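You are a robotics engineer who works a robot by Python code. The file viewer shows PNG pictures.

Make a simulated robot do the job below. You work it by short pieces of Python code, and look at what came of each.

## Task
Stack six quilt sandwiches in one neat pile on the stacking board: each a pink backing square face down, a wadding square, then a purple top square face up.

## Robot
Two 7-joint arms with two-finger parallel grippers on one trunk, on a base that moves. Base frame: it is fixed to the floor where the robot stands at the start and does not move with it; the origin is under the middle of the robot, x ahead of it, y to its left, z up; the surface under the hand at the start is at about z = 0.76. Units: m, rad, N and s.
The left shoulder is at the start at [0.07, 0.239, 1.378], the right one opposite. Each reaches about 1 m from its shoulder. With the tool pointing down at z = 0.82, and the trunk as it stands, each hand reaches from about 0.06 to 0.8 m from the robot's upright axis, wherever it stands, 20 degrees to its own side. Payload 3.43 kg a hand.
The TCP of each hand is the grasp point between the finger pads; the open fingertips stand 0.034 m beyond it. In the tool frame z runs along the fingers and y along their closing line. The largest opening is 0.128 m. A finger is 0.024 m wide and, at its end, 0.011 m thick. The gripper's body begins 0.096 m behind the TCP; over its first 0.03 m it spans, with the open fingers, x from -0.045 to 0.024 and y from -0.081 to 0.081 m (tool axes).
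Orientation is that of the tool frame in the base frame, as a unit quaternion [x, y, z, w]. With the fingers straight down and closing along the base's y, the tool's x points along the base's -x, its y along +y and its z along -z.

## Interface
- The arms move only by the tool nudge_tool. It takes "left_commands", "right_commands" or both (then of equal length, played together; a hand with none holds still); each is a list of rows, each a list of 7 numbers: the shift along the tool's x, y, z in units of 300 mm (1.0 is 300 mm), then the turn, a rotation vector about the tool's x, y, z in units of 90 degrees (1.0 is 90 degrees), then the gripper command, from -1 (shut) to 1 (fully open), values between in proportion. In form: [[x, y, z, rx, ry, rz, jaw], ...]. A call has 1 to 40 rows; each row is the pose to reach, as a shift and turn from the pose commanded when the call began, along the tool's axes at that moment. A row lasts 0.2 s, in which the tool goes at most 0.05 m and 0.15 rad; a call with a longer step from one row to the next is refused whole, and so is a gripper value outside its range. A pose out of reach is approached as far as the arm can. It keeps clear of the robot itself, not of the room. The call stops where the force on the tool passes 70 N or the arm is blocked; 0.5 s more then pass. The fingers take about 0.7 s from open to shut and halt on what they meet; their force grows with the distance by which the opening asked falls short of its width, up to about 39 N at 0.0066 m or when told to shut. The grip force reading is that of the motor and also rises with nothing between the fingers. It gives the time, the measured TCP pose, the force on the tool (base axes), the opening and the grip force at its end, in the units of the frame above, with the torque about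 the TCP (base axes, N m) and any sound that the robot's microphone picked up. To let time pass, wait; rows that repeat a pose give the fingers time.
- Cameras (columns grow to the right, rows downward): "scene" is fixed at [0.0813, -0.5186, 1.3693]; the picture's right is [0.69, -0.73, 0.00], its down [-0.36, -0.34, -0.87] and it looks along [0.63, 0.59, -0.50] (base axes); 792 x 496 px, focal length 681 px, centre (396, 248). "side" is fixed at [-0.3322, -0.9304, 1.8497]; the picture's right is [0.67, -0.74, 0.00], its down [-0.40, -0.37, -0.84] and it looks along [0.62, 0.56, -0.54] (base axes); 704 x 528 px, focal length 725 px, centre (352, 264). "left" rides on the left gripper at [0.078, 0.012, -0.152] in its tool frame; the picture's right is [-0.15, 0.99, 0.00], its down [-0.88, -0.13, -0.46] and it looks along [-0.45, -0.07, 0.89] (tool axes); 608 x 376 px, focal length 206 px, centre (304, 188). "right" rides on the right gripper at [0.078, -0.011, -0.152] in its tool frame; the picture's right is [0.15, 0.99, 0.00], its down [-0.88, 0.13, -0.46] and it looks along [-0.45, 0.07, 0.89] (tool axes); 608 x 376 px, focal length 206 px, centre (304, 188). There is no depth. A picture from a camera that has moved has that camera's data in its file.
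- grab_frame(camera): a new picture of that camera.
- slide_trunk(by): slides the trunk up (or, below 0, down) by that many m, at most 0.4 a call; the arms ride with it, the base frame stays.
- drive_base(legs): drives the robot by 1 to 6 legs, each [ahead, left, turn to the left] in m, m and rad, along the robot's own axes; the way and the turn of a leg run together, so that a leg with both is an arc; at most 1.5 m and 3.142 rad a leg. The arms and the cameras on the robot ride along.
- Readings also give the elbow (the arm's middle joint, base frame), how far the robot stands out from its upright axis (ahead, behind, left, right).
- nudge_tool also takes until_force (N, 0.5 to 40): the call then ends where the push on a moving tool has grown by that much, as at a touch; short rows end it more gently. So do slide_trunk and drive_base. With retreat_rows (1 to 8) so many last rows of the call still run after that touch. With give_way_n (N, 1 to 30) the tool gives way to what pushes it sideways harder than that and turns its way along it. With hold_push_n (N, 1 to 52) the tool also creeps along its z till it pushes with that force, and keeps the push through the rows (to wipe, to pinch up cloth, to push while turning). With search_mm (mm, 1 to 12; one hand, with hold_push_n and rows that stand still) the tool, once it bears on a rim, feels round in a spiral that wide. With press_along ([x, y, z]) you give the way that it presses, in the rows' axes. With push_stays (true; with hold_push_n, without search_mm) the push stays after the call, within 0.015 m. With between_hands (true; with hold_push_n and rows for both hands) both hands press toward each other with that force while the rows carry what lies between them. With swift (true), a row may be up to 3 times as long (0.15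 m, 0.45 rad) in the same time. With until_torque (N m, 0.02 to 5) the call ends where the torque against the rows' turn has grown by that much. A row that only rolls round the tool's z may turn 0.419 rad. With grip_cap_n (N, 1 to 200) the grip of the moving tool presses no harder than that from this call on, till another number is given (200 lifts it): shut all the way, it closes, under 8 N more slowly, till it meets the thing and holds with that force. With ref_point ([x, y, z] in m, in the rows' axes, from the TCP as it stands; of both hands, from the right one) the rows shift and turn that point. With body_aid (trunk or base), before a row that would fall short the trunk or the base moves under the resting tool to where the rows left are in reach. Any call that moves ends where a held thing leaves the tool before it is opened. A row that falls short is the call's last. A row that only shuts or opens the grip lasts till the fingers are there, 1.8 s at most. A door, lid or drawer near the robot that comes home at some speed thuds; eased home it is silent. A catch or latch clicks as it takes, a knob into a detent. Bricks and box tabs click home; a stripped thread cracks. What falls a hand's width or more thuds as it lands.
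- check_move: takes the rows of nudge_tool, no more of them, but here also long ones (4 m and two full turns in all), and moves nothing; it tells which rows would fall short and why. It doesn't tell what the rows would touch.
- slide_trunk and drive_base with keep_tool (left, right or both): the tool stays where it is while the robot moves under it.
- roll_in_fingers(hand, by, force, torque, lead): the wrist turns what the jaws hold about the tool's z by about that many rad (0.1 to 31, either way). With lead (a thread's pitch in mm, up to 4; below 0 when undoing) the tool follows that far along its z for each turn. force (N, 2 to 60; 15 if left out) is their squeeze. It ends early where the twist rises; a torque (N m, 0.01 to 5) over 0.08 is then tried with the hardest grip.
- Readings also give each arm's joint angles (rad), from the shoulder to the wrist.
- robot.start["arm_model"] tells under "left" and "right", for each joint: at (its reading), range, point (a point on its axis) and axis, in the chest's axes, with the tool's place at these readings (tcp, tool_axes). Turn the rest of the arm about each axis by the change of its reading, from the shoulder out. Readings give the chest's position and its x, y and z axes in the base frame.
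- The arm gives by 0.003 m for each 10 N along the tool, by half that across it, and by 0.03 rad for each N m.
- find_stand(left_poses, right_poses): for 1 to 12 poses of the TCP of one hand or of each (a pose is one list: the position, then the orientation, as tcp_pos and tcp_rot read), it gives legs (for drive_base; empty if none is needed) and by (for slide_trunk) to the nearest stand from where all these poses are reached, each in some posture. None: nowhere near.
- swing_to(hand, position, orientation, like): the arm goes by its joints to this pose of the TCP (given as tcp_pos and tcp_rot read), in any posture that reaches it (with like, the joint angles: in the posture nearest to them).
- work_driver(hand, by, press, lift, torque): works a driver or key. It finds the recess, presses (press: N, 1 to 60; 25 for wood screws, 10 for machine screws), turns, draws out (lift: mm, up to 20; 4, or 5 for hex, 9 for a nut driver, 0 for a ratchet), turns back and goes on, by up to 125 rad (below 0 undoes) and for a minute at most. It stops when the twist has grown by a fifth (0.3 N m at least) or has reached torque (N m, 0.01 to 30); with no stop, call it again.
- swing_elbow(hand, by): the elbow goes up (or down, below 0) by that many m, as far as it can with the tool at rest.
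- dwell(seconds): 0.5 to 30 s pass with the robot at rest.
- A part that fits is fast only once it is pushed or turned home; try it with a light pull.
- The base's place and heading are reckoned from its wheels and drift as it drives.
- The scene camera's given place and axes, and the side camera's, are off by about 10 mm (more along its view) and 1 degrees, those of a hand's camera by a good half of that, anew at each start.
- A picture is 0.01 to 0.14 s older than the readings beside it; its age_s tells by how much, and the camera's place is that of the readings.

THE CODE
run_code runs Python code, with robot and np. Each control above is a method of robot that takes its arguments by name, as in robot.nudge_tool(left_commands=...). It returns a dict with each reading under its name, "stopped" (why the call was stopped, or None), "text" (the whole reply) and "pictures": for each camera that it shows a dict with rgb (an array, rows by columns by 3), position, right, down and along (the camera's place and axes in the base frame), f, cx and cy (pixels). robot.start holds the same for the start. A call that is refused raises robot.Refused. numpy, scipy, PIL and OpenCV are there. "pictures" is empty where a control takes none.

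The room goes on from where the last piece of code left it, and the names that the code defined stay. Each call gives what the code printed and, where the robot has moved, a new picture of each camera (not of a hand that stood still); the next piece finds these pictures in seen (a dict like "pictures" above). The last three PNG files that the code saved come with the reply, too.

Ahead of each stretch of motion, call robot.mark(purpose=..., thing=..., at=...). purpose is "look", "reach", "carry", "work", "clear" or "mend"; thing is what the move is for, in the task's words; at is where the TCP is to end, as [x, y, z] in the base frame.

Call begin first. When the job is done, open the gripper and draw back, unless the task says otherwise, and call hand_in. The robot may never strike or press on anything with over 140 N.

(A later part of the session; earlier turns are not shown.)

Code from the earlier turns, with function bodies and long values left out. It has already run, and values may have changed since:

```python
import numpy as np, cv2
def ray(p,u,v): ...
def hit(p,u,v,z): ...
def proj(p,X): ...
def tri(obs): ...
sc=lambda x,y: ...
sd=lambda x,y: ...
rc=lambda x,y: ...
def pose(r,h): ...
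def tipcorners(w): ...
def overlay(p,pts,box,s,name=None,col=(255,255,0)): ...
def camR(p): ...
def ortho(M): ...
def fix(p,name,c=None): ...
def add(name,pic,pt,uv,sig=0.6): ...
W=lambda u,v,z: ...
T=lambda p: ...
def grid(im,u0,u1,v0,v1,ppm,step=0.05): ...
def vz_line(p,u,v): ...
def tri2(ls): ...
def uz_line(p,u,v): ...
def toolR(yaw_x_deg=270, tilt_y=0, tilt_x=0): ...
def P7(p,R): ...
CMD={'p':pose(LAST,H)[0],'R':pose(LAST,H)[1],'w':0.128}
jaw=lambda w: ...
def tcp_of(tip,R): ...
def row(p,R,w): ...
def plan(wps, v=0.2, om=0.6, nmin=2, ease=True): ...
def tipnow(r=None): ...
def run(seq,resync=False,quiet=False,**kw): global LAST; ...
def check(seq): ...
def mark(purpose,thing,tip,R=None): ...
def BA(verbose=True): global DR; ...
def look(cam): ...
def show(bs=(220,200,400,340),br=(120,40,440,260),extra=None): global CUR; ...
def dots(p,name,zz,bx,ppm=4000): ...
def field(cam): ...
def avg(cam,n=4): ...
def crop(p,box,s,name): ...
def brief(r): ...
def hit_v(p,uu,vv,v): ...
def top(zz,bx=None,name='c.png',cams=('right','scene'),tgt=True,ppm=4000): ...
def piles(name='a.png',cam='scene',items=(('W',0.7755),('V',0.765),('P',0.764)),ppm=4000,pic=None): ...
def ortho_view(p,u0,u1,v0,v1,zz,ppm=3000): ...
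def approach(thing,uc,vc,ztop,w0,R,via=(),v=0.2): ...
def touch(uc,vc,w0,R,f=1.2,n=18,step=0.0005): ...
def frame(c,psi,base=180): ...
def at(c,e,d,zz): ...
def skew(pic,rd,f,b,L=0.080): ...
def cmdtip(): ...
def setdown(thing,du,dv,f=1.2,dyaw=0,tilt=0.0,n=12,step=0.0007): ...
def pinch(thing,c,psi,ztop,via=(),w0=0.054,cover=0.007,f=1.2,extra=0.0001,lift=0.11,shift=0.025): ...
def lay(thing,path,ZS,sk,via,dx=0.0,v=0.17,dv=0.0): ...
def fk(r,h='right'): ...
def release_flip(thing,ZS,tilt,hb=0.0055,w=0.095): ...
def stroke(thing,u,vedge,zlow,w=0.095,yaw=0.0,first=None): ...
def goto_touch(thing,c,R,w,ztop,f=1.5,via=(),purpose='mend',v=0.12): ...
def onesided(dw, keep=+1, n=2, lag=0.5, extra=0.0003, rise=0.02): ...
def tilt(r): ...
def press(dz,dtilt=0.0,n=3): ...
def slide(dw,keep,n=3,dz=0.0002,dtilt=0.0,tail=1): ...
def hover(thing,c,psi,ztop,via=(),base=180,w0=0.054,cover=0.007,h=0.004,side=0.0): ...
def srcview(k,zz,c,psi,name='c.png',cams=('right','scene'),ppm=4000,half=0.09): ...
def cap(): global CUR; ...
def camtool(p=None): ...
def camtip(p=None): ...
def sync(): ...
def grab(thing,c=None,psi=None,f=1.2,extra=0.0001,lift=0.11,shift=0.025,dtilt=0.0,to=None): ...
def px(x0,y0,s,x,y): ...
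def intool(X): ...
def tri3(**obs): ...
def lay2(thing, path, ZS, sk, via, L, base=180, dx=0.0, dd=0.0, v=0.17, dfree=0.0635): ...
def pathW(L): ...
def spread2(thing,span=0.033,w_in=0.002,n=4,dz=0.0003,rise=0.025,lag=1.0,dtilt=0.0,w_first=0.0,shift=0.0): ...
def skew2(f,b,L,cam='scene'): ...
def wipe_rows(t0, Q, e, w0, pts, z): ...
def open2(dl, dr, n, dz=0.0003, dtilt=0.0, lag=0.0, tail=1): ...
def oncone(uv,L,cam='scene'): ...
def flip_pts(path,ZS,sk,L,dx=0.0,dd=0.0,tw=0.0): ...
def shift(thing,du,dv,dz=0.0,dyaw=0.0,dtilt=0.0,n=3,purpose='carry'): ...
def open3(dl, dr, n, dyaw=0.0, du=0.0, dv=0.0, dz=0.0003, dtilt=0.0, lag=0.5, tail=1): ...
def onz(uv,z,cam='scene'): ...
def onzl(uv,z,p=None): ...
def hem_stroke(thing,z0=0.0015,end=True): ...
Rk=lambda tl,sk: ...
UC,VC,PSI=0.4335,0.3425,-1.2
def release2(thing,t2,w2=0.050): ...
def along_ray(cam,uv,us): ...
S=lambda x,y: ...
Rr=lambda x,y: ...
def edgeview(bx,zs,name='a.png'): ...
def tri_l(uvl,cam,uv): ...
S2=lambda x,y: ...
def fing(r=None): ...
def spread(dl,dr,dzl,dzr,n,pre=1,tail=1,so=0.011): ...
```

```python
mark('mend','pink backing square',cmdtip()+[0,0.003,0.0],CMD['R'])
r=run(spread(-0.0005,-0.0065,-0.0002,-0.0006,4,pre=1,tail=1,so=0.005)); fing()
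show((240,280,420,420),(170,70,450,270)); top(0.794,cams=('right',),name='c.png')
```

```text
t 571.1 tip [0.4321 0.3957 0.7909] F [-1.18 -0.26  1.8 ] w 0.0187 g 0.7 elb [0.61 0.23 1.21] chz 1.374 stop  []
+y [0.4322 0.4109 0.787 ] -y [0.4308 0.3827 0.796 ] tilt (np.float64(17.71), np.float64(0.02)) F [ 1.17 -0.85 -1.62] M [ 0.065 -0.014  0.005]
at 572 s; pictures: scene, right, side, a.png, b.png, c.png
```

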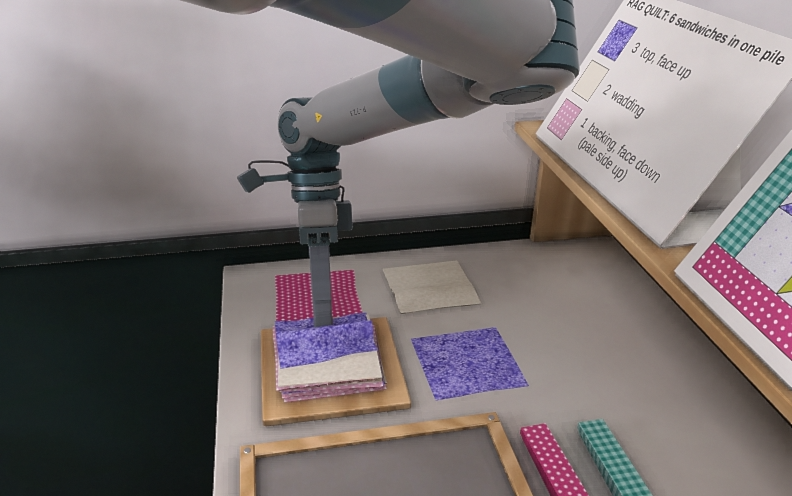

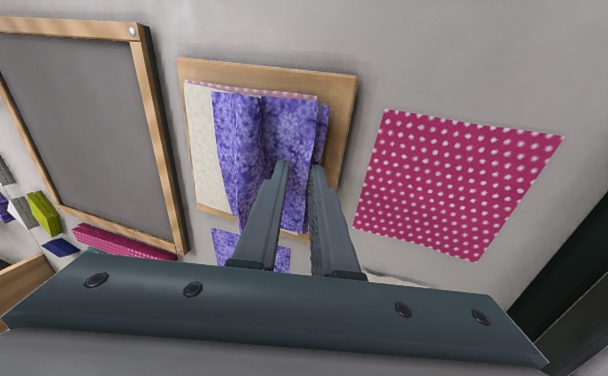

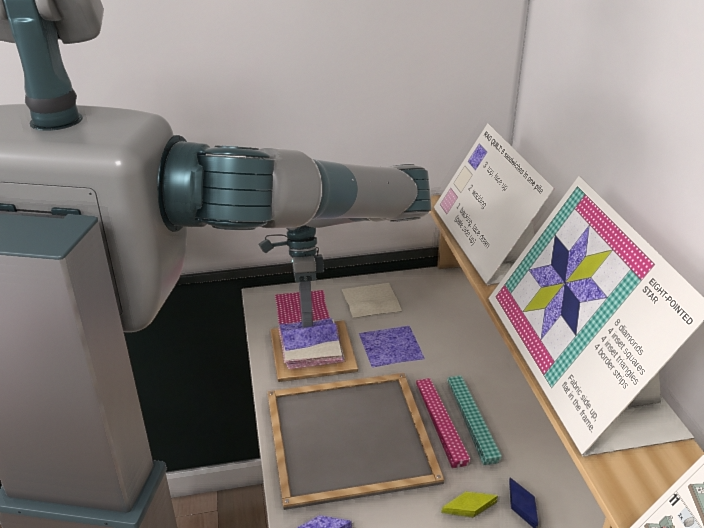

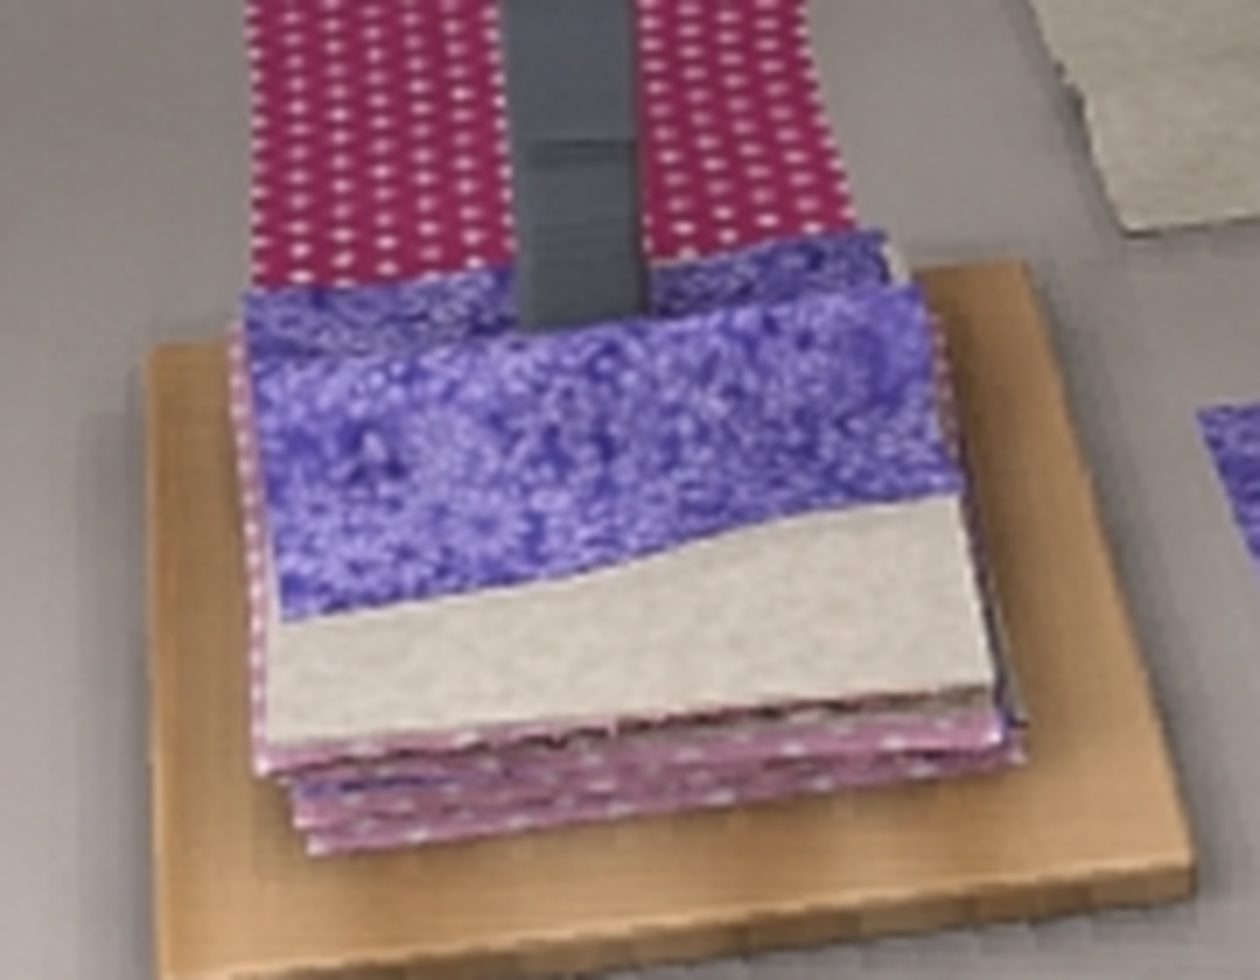

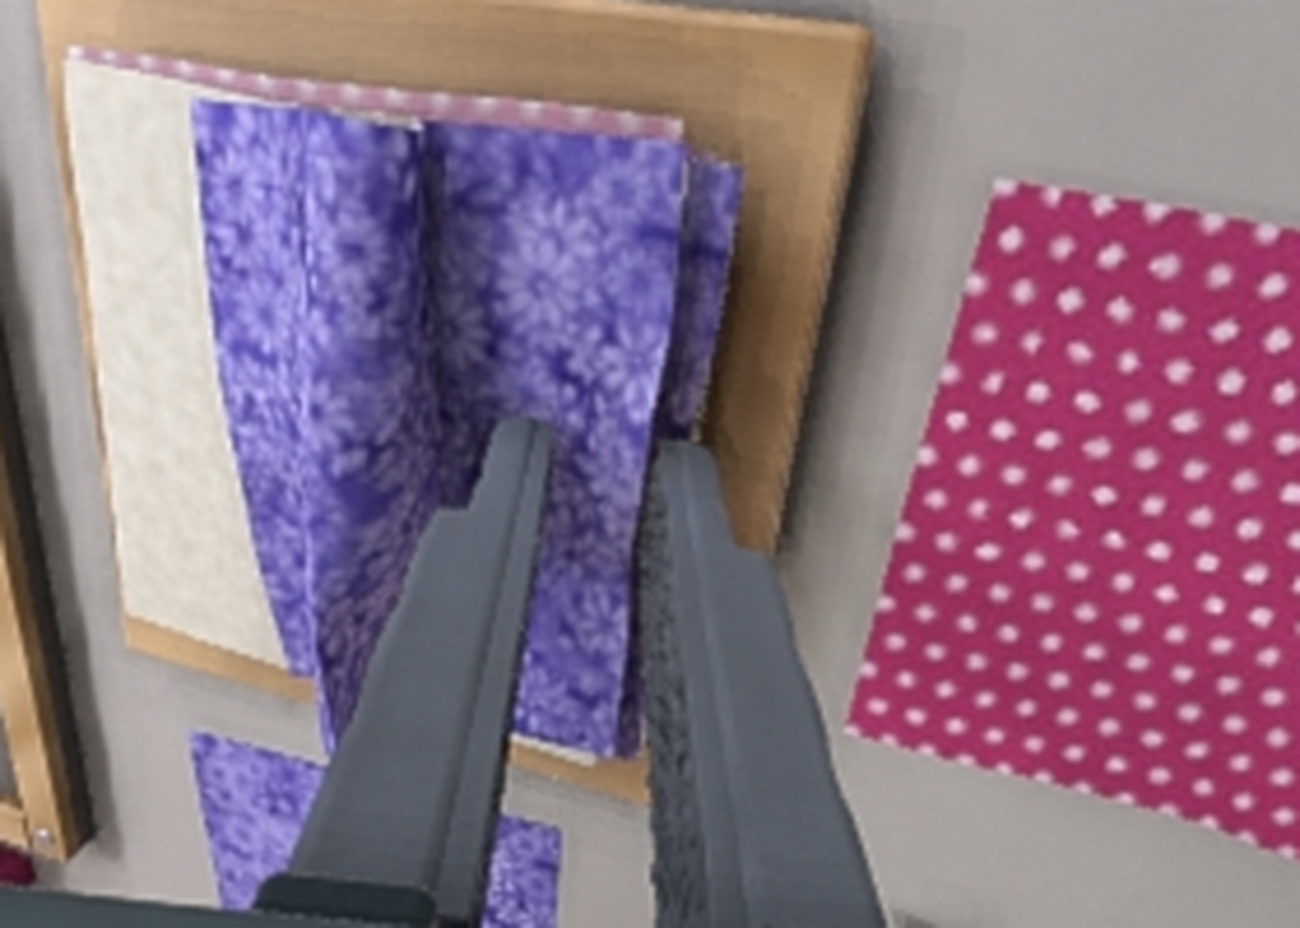

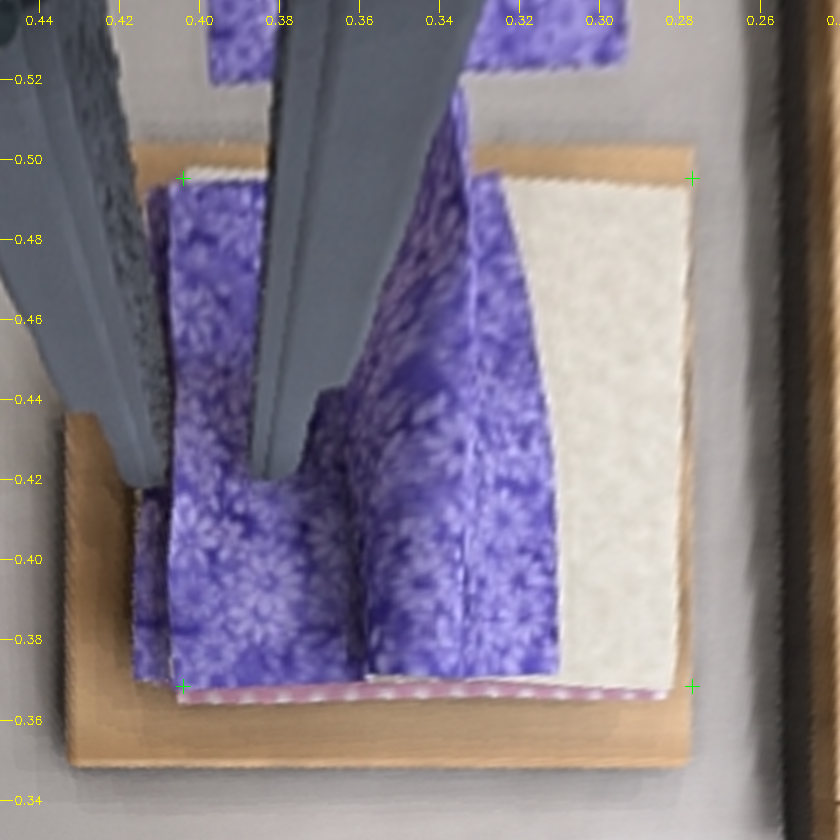

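```python
sync(); t0=cmdtip(); Q0=CMD['R']; w0=0.0187
Q=toolR(180+PSI,tilt_x=1.0); w=0.058; c=np.array([0.437,0.3595])
mark('work','purple top square',(c[0],c[1],0.796),Q)
Q1=toolR(180+PSI-1.5,tilt_x=12); Q2=toolR(180+PSI-1,tilt_x=6)
pts=[(t0+[0,0.0015,0.004],Q0,w0+0.003),(t0+[0,0.002,0.014],Q0,w0+0.004),(t0+[0,0.002,0.030],Q0,w0+0.004),((0.434,0.392,0.834),Q1,0.028),((0.436,0.374,0.836),Q2,0.046),((c[0],c[1]+0.001,0.831),Q,w),((c[0],c[1],0.820),Q,w),((c[0],c[1],0.810),Q,w),((c[0],c[1],0.8035),Q,w),((c[0],c[1],0.802),Q,w)]
seq=[(tcp_of(np.array(t),R),R,ww) for t,R,ww in pts]
print(check(seq)[:100]); r=run(seq); fing()
show((240,280,420,420),(170,70,450,270)); top(0.798,cams=('right',),name='c.png')
```

```text
every row is in reach
t 574.3 tip [0.4382 0.3598 0.8007] F [ 0.7 -0.1  0.1] w 0.058 g 0.0 elb [0.66 0.16 1.22] chz 1.3718 stop  []
+y [0.4393 0.3939 0.8016] -y [0.438  0.3249 0.8029] tilt (np.float64(1.12), np.float64(0.26)) F [-0.7  -0.09 -0.1 ] M [ 0.002 -0.014 -0.01 ]
at 574 s; pictures: scene, right, side, a.png, b.png, c.png
```

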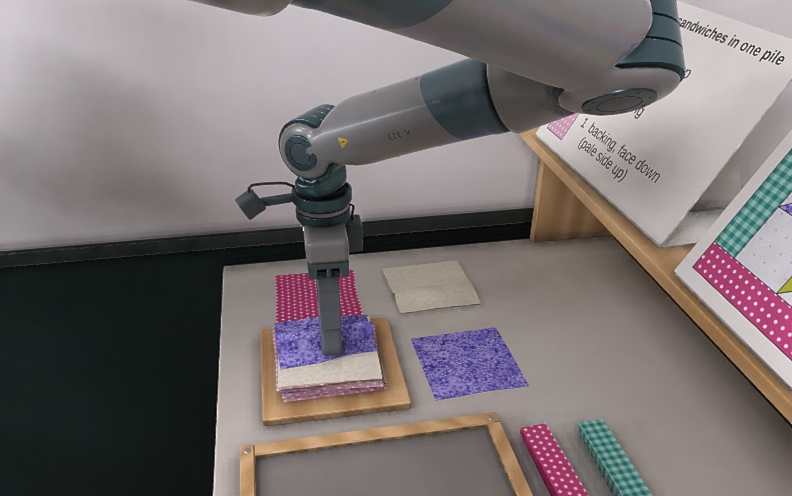

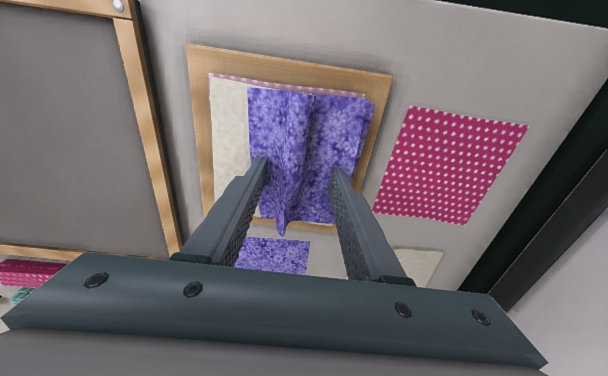

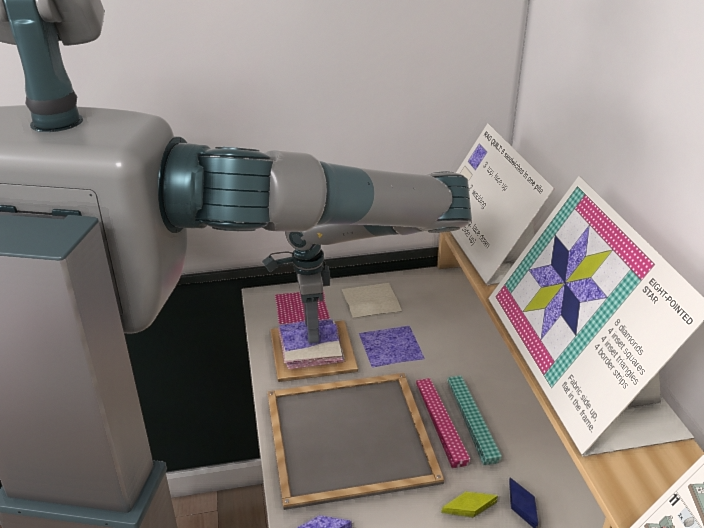

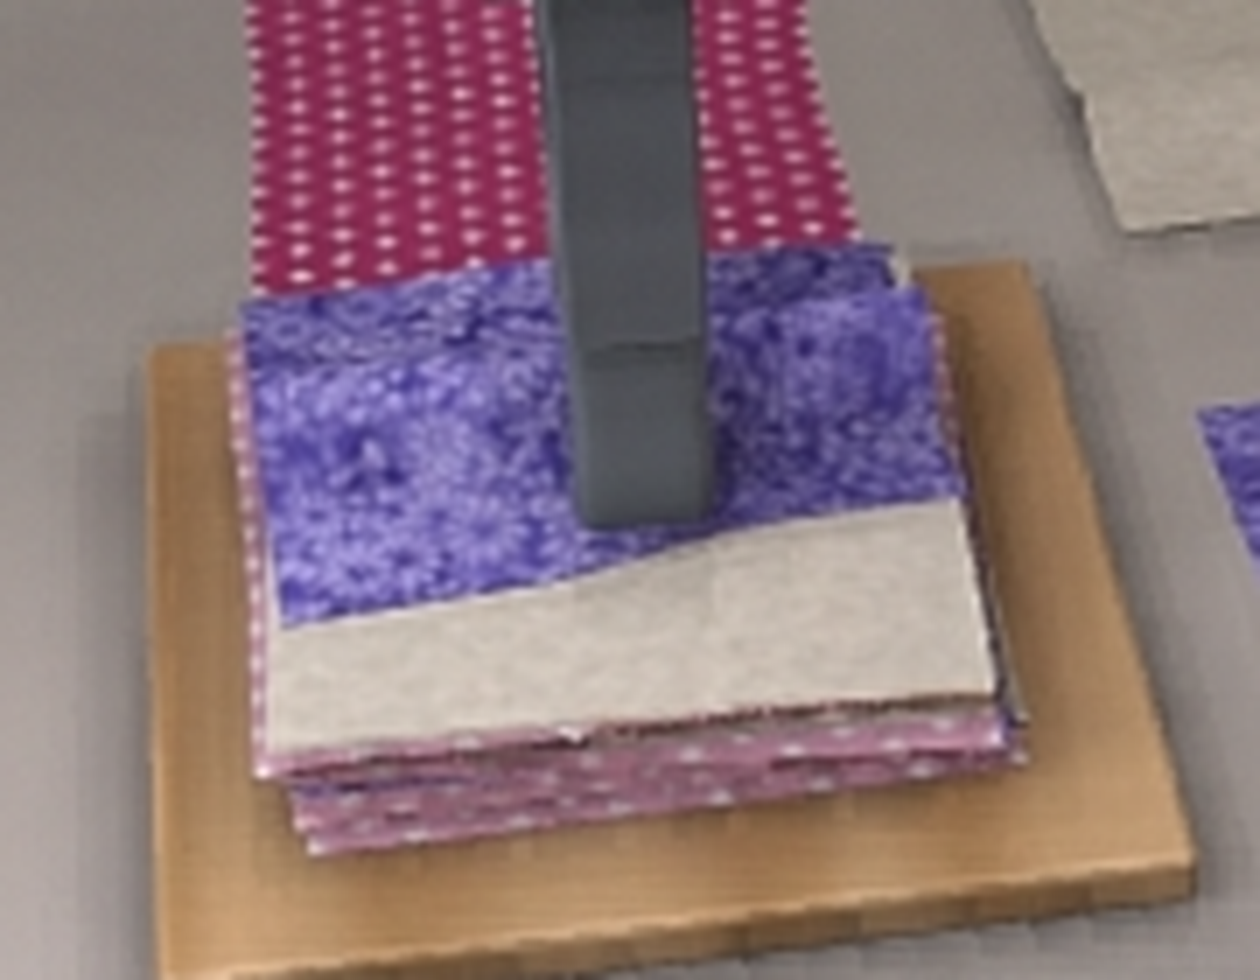

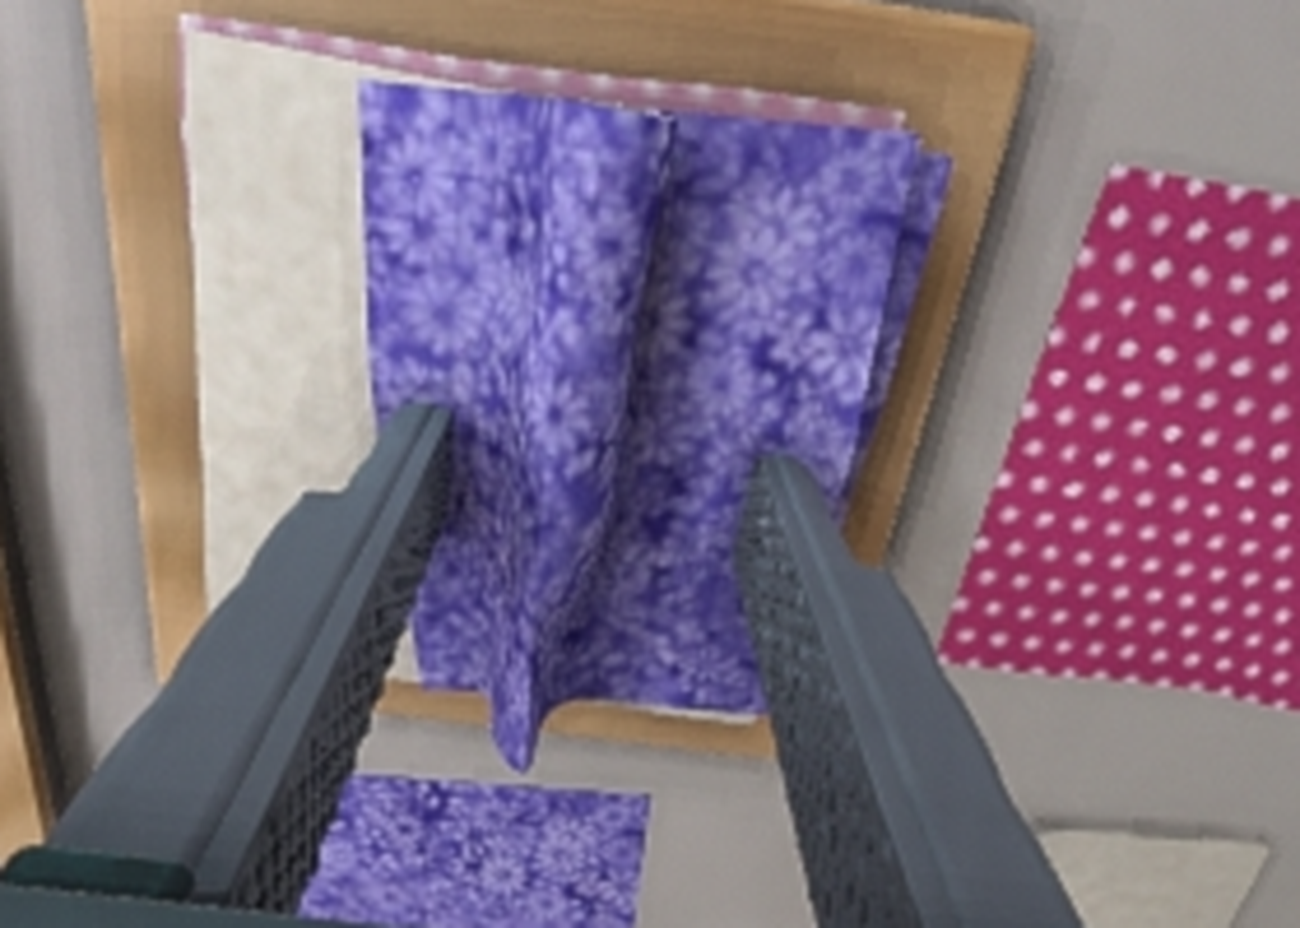

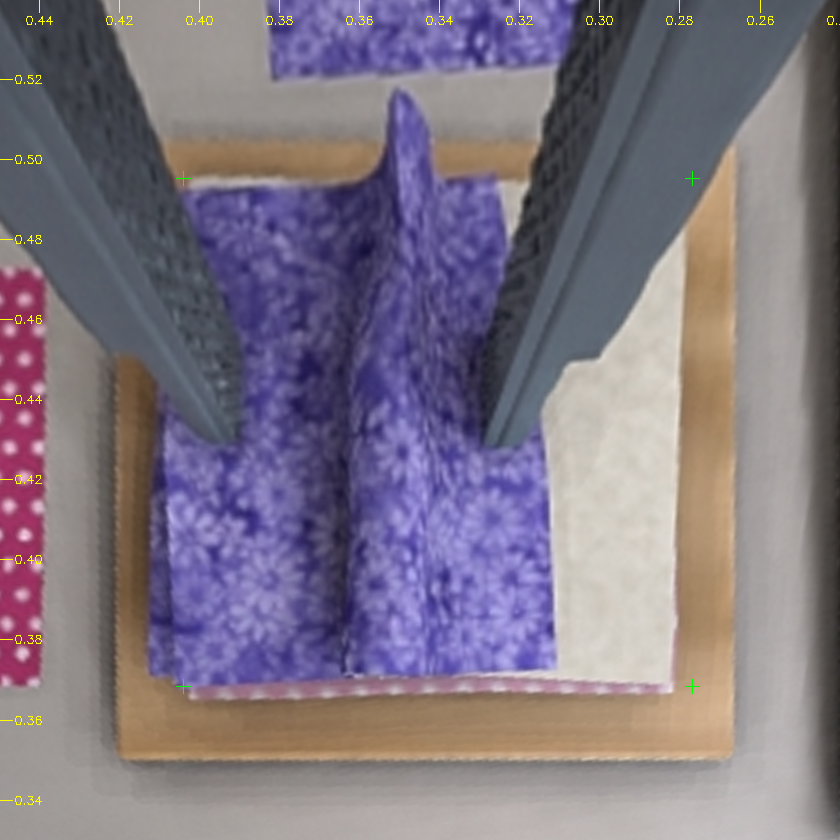

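```python
t0=cmdtip(); Q=CMD['R']; w=CMD['w']
mark('work','purple top square',[t0[0],t0[1]-0.009,0.7953],Q)
s1=[(tcp_of(np.array([t0[0]-0.001,t0[1]+0.002,z]),Q),Q,w) for z in (0.800,0.7975,0.796,0.7952,0.7952)]
sv=dict(CMD); CMD['p'],CMD['R'],CMD['w']=s1[-1]
s2=spread(0,0.018,0,0,7,pre=0,tail=1); CMD.update(sv)
r=run(s1+s2); fing()
show((240,280,420,420),(170,70,450,270)); top(0.798,cams=('right',),name='c.png')
```

```text
t 577.4 tip [0.4372 0.3521 0.7949] F [ 0.28 -1.04  2.8 ] w 0.0744 g 0.6 elb [0.66 0.16 1.22] chz 1.3718 stop  []
+y [0.4379 0.3934 0.794 ] -y [0.436  0.3081 0.7947] tilt (np.float64(0.5), np.float64(0.3)) F [-0.32 -1.06 -2.79] M [-0.02 -0.01  0.  ]
at 577 s; pictures: scene, right, side, a.png, b.png, c.png
```

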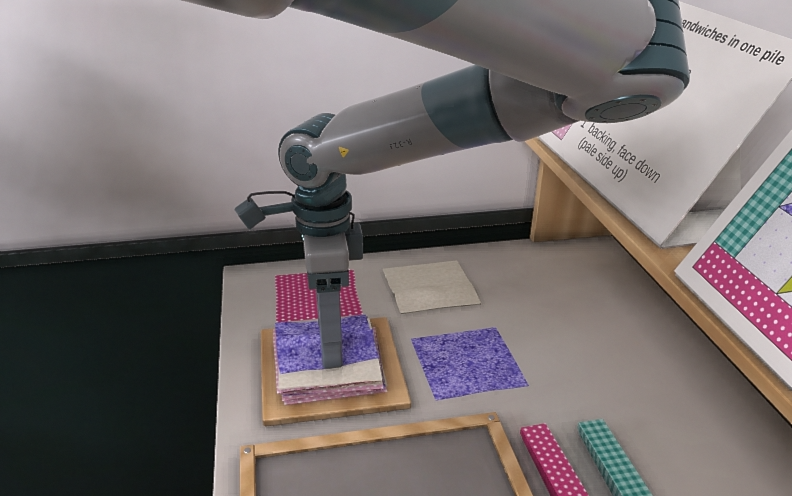

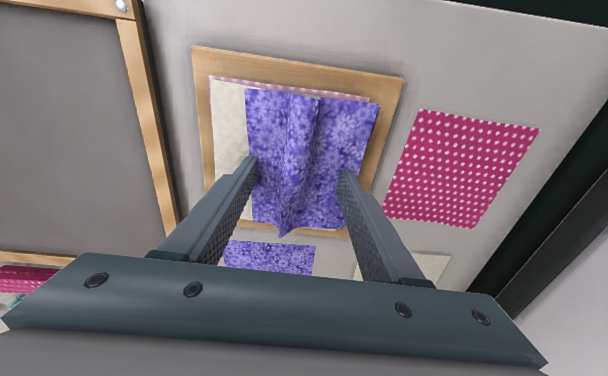

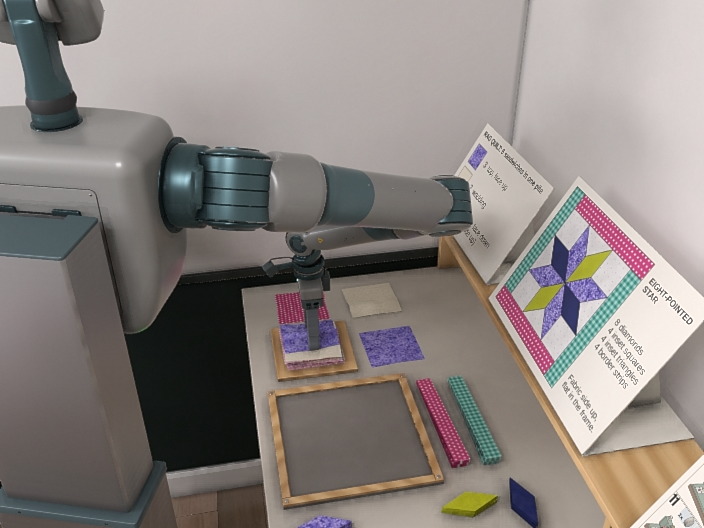

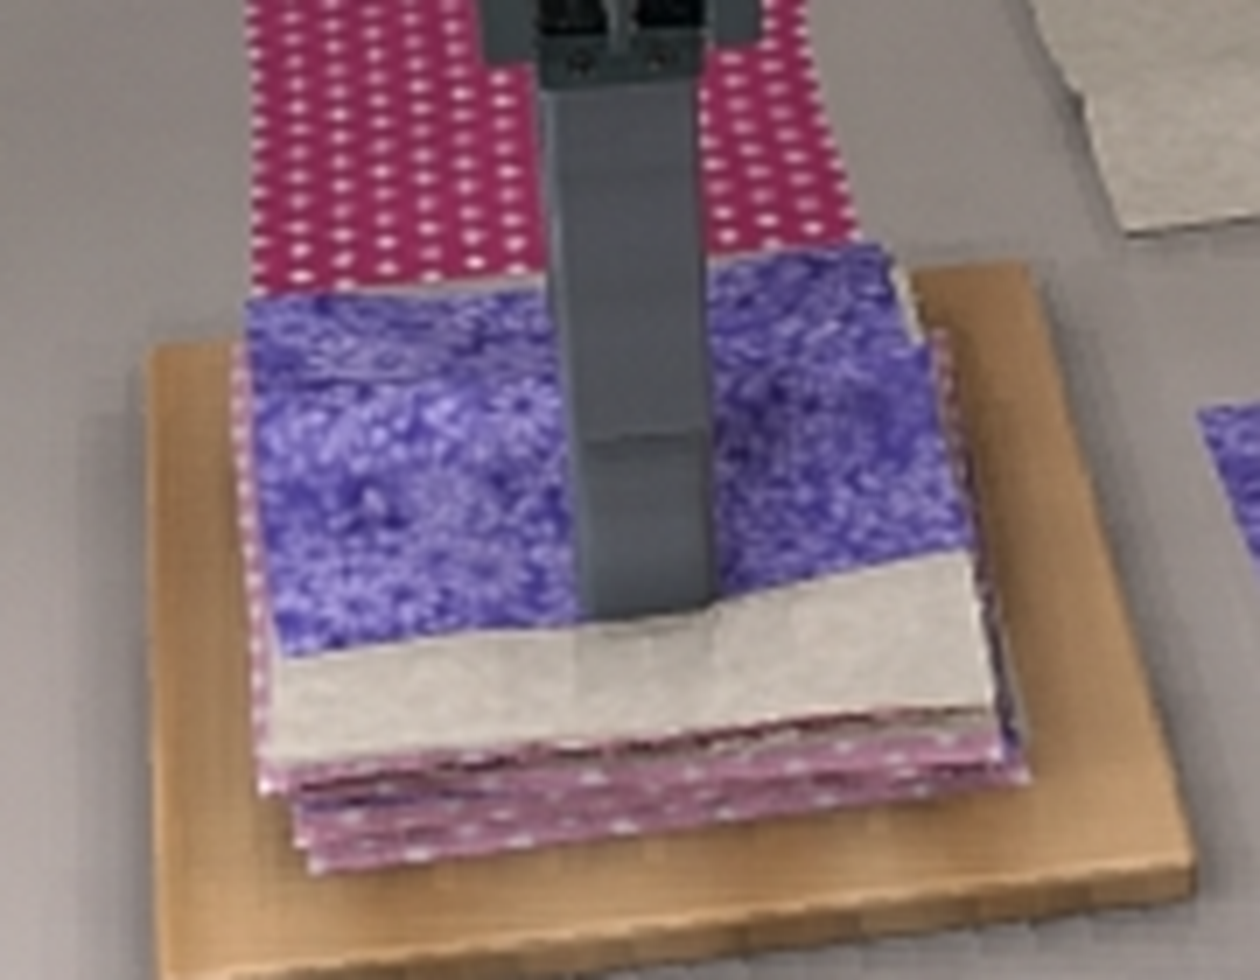

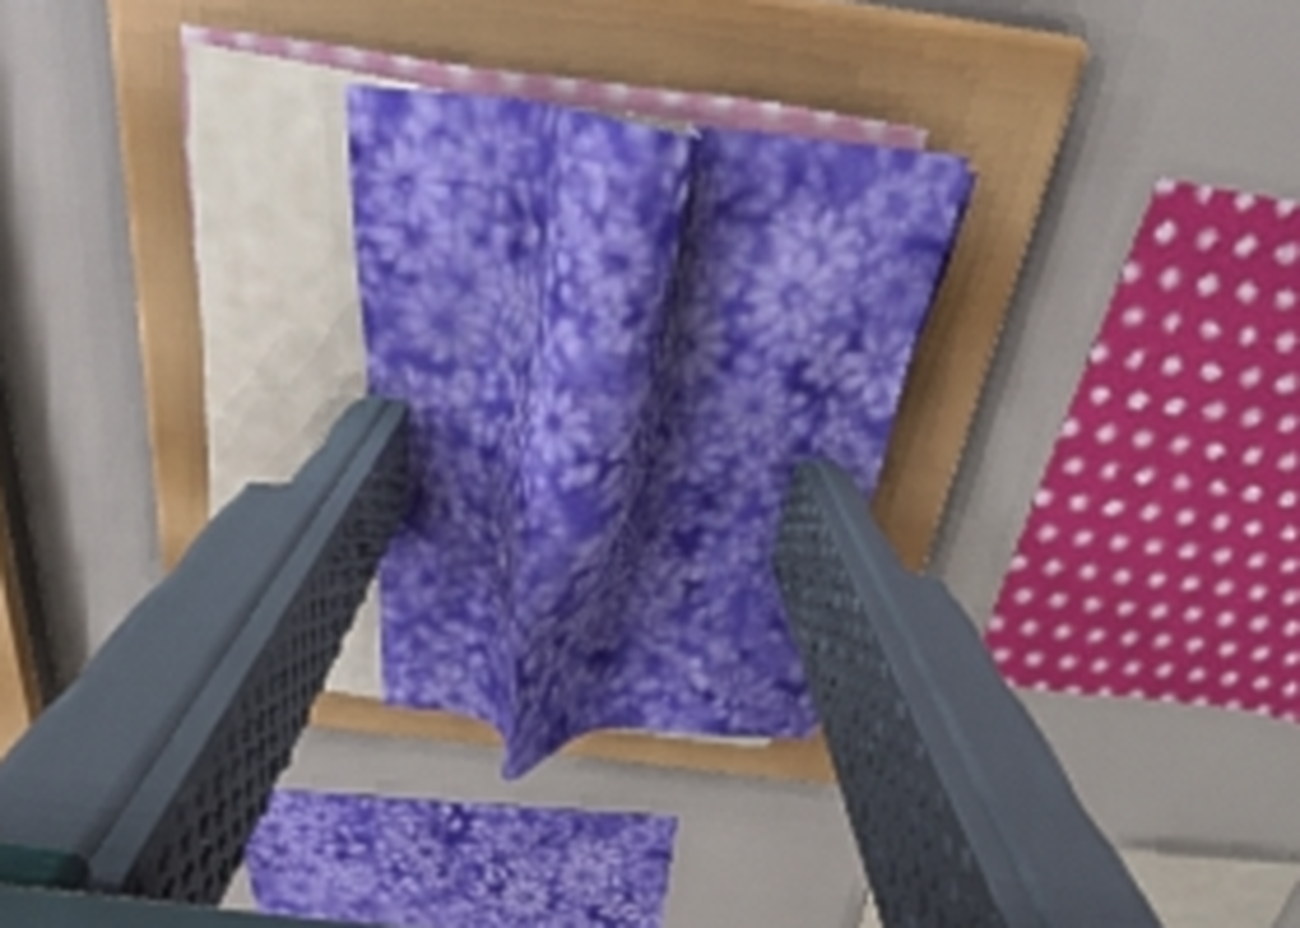

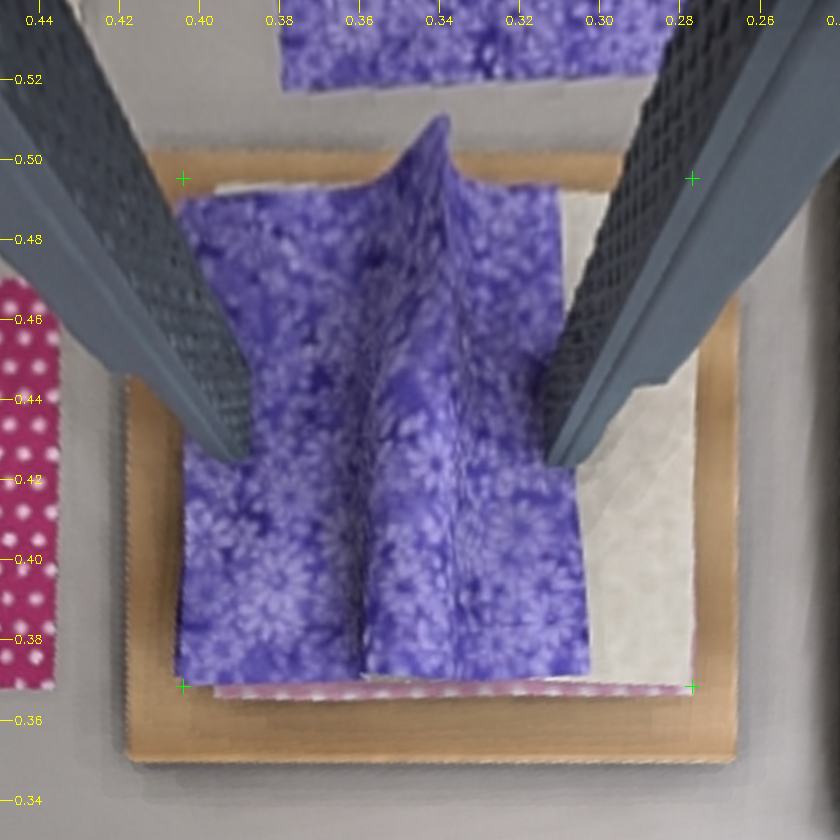

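```python
def chain(*steps):
    sv=dict(CMD); out=[]
    for a,k in steps:
        s=spread(*a,**k); out+=s; CMD['p'],CMD['R'],CMD['w']=s[-1]
    CMD.update(sv); return out
mark('work','purple top square',cmdtip()+[0,-0.001,0.001],CMD['R'])
seq=chain(((0,-0.012,0,0.0055,4),dict(pre=2,tail=0)),((0,0.014,0,-0.0035,7),dict(pre=2,tail=1)))
r=run(seq); fing()
show((240,280,420,420),(170,70,450,270)); top(0.798,cams=('right',),name='c.png')
```

```text
t 582.0 tip [0.4375 0.352  0.7949] F [-0.24 -0.18  0.7 ] w 0.0767 g 0.1 elb [0.66 0.16 1.22] chz 1.3718 stop  []
+y [0.4379 0.3941 0.7936] -y [0.4361 0.3065 0.7965] tilt (np.float64(1.92), np.float64(0.05)) F [ 0.24 -0.21 -0.69] M [-0.003  0.028 -0.011]
at 582 s; pictures: scene, side, a.png, b.png, c.png
```

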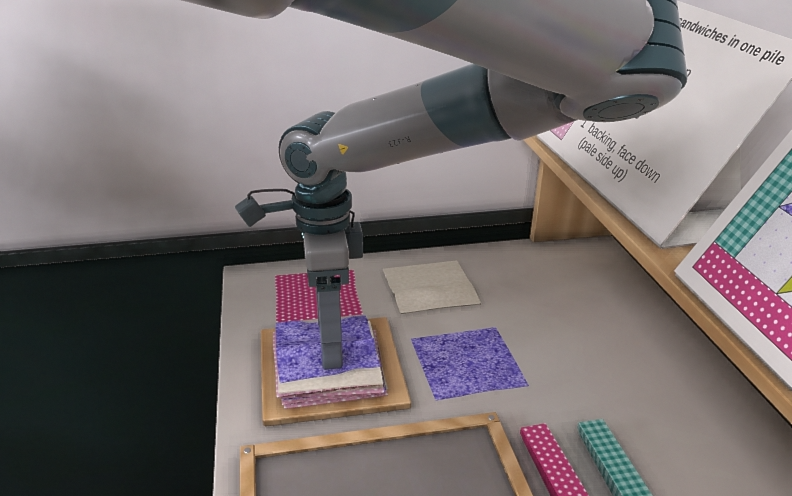

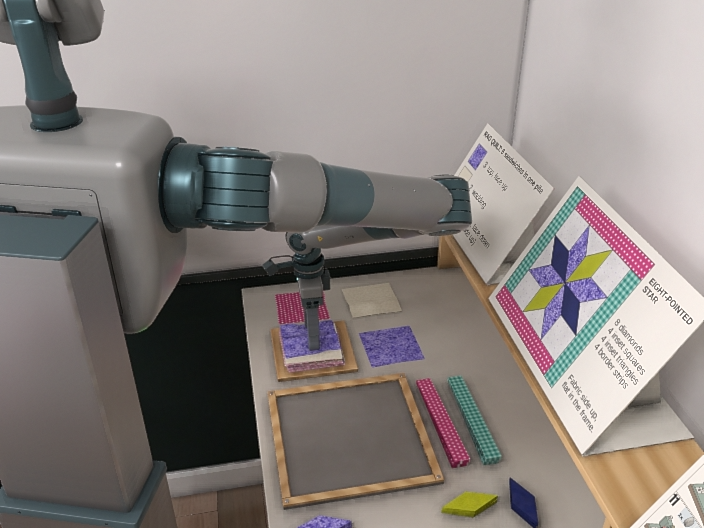

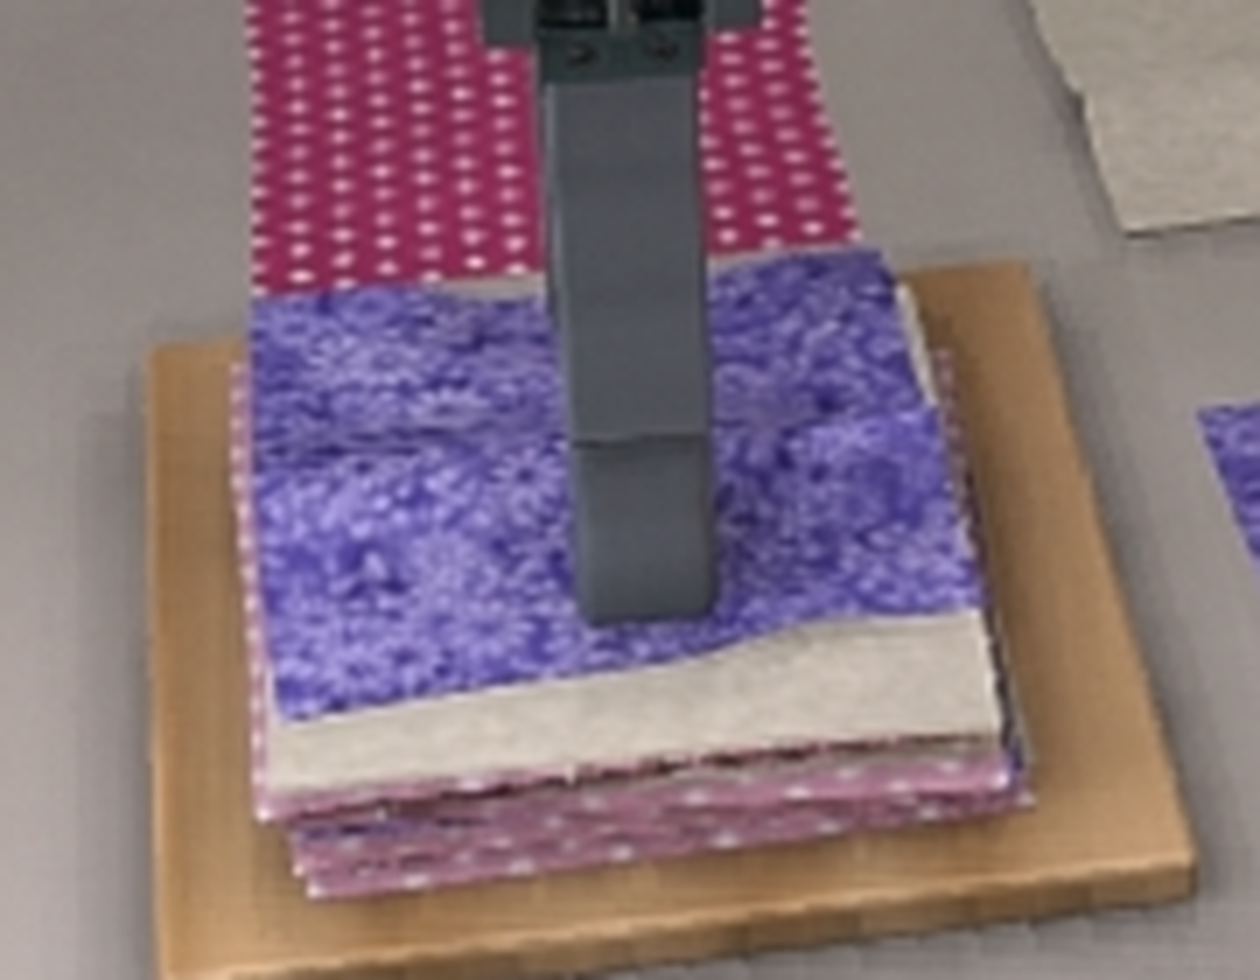

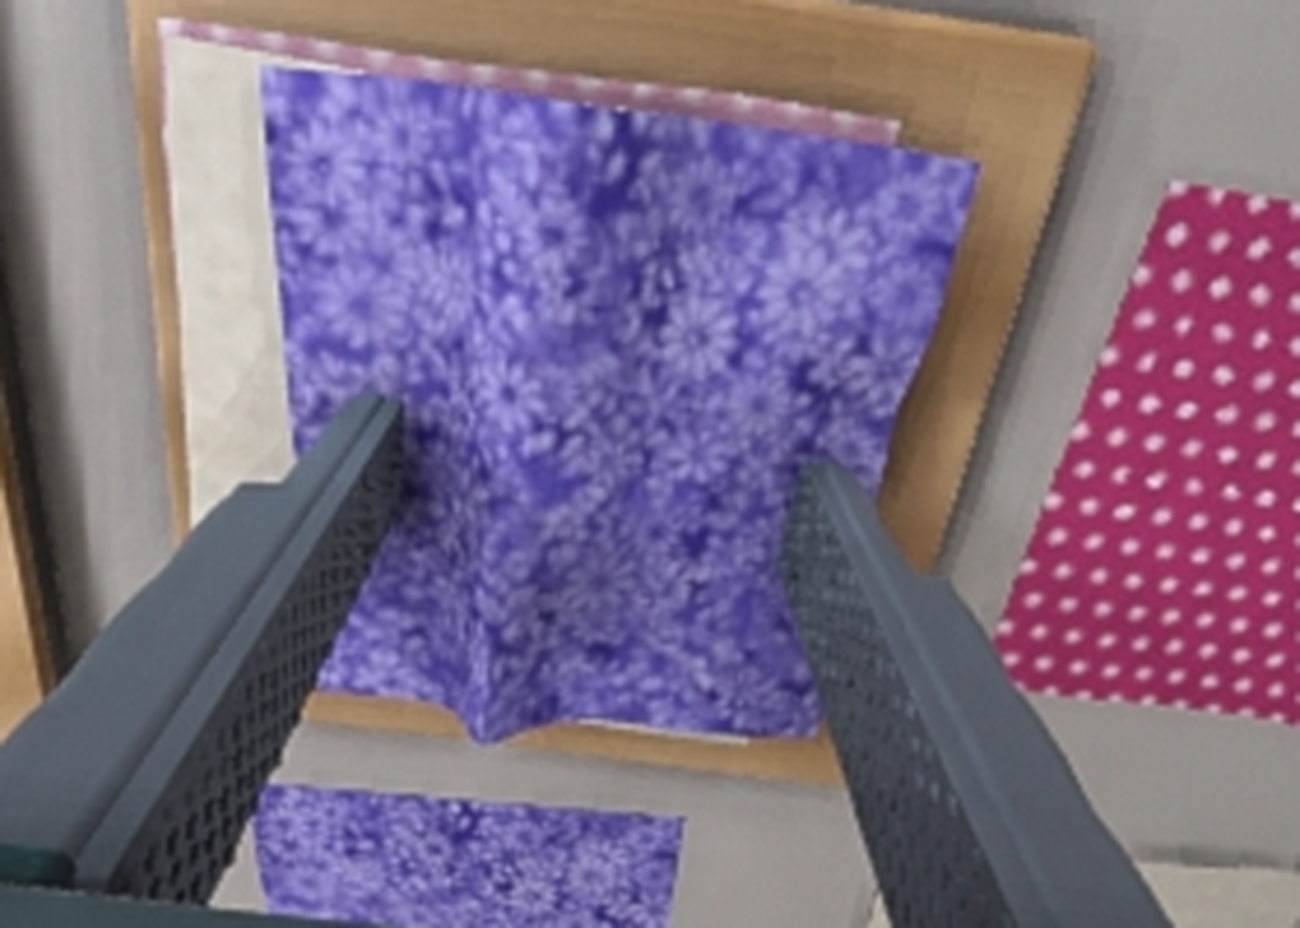

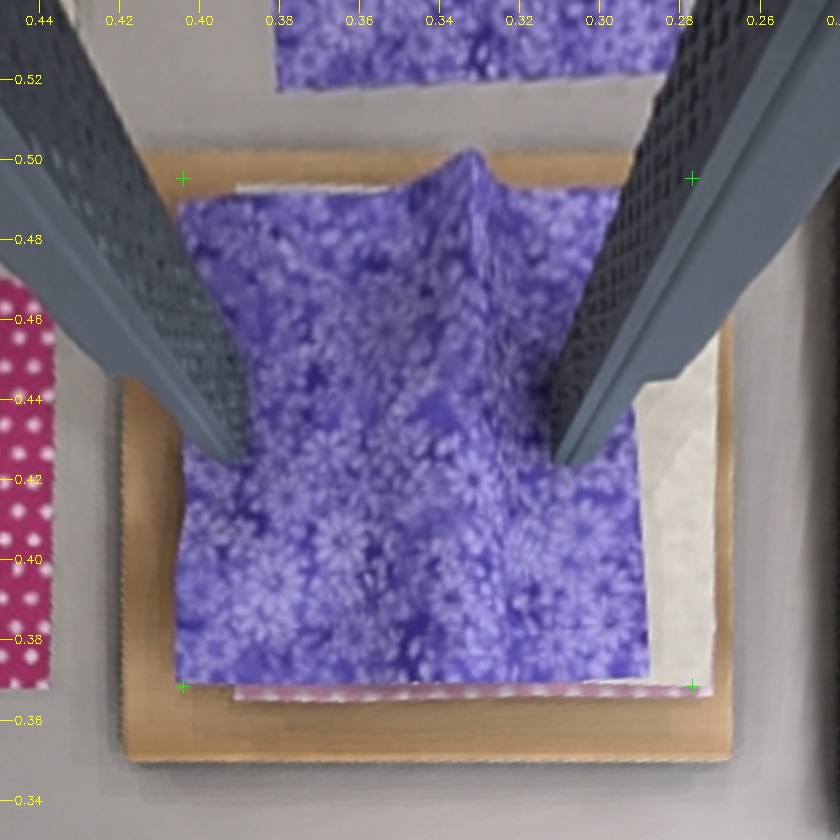

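```python
CUR['left']=avg('left'); crop(CUR['left'],(0,120,90,230),9,'c.png')
CUR['right']=avg('right'); top(0.798,bx=(0.35,0.52,0.255,0.425),cams=('right',),name='a.png',ppm=6000)
```

```text
at 582 s; pictures: c.png, a.png
```

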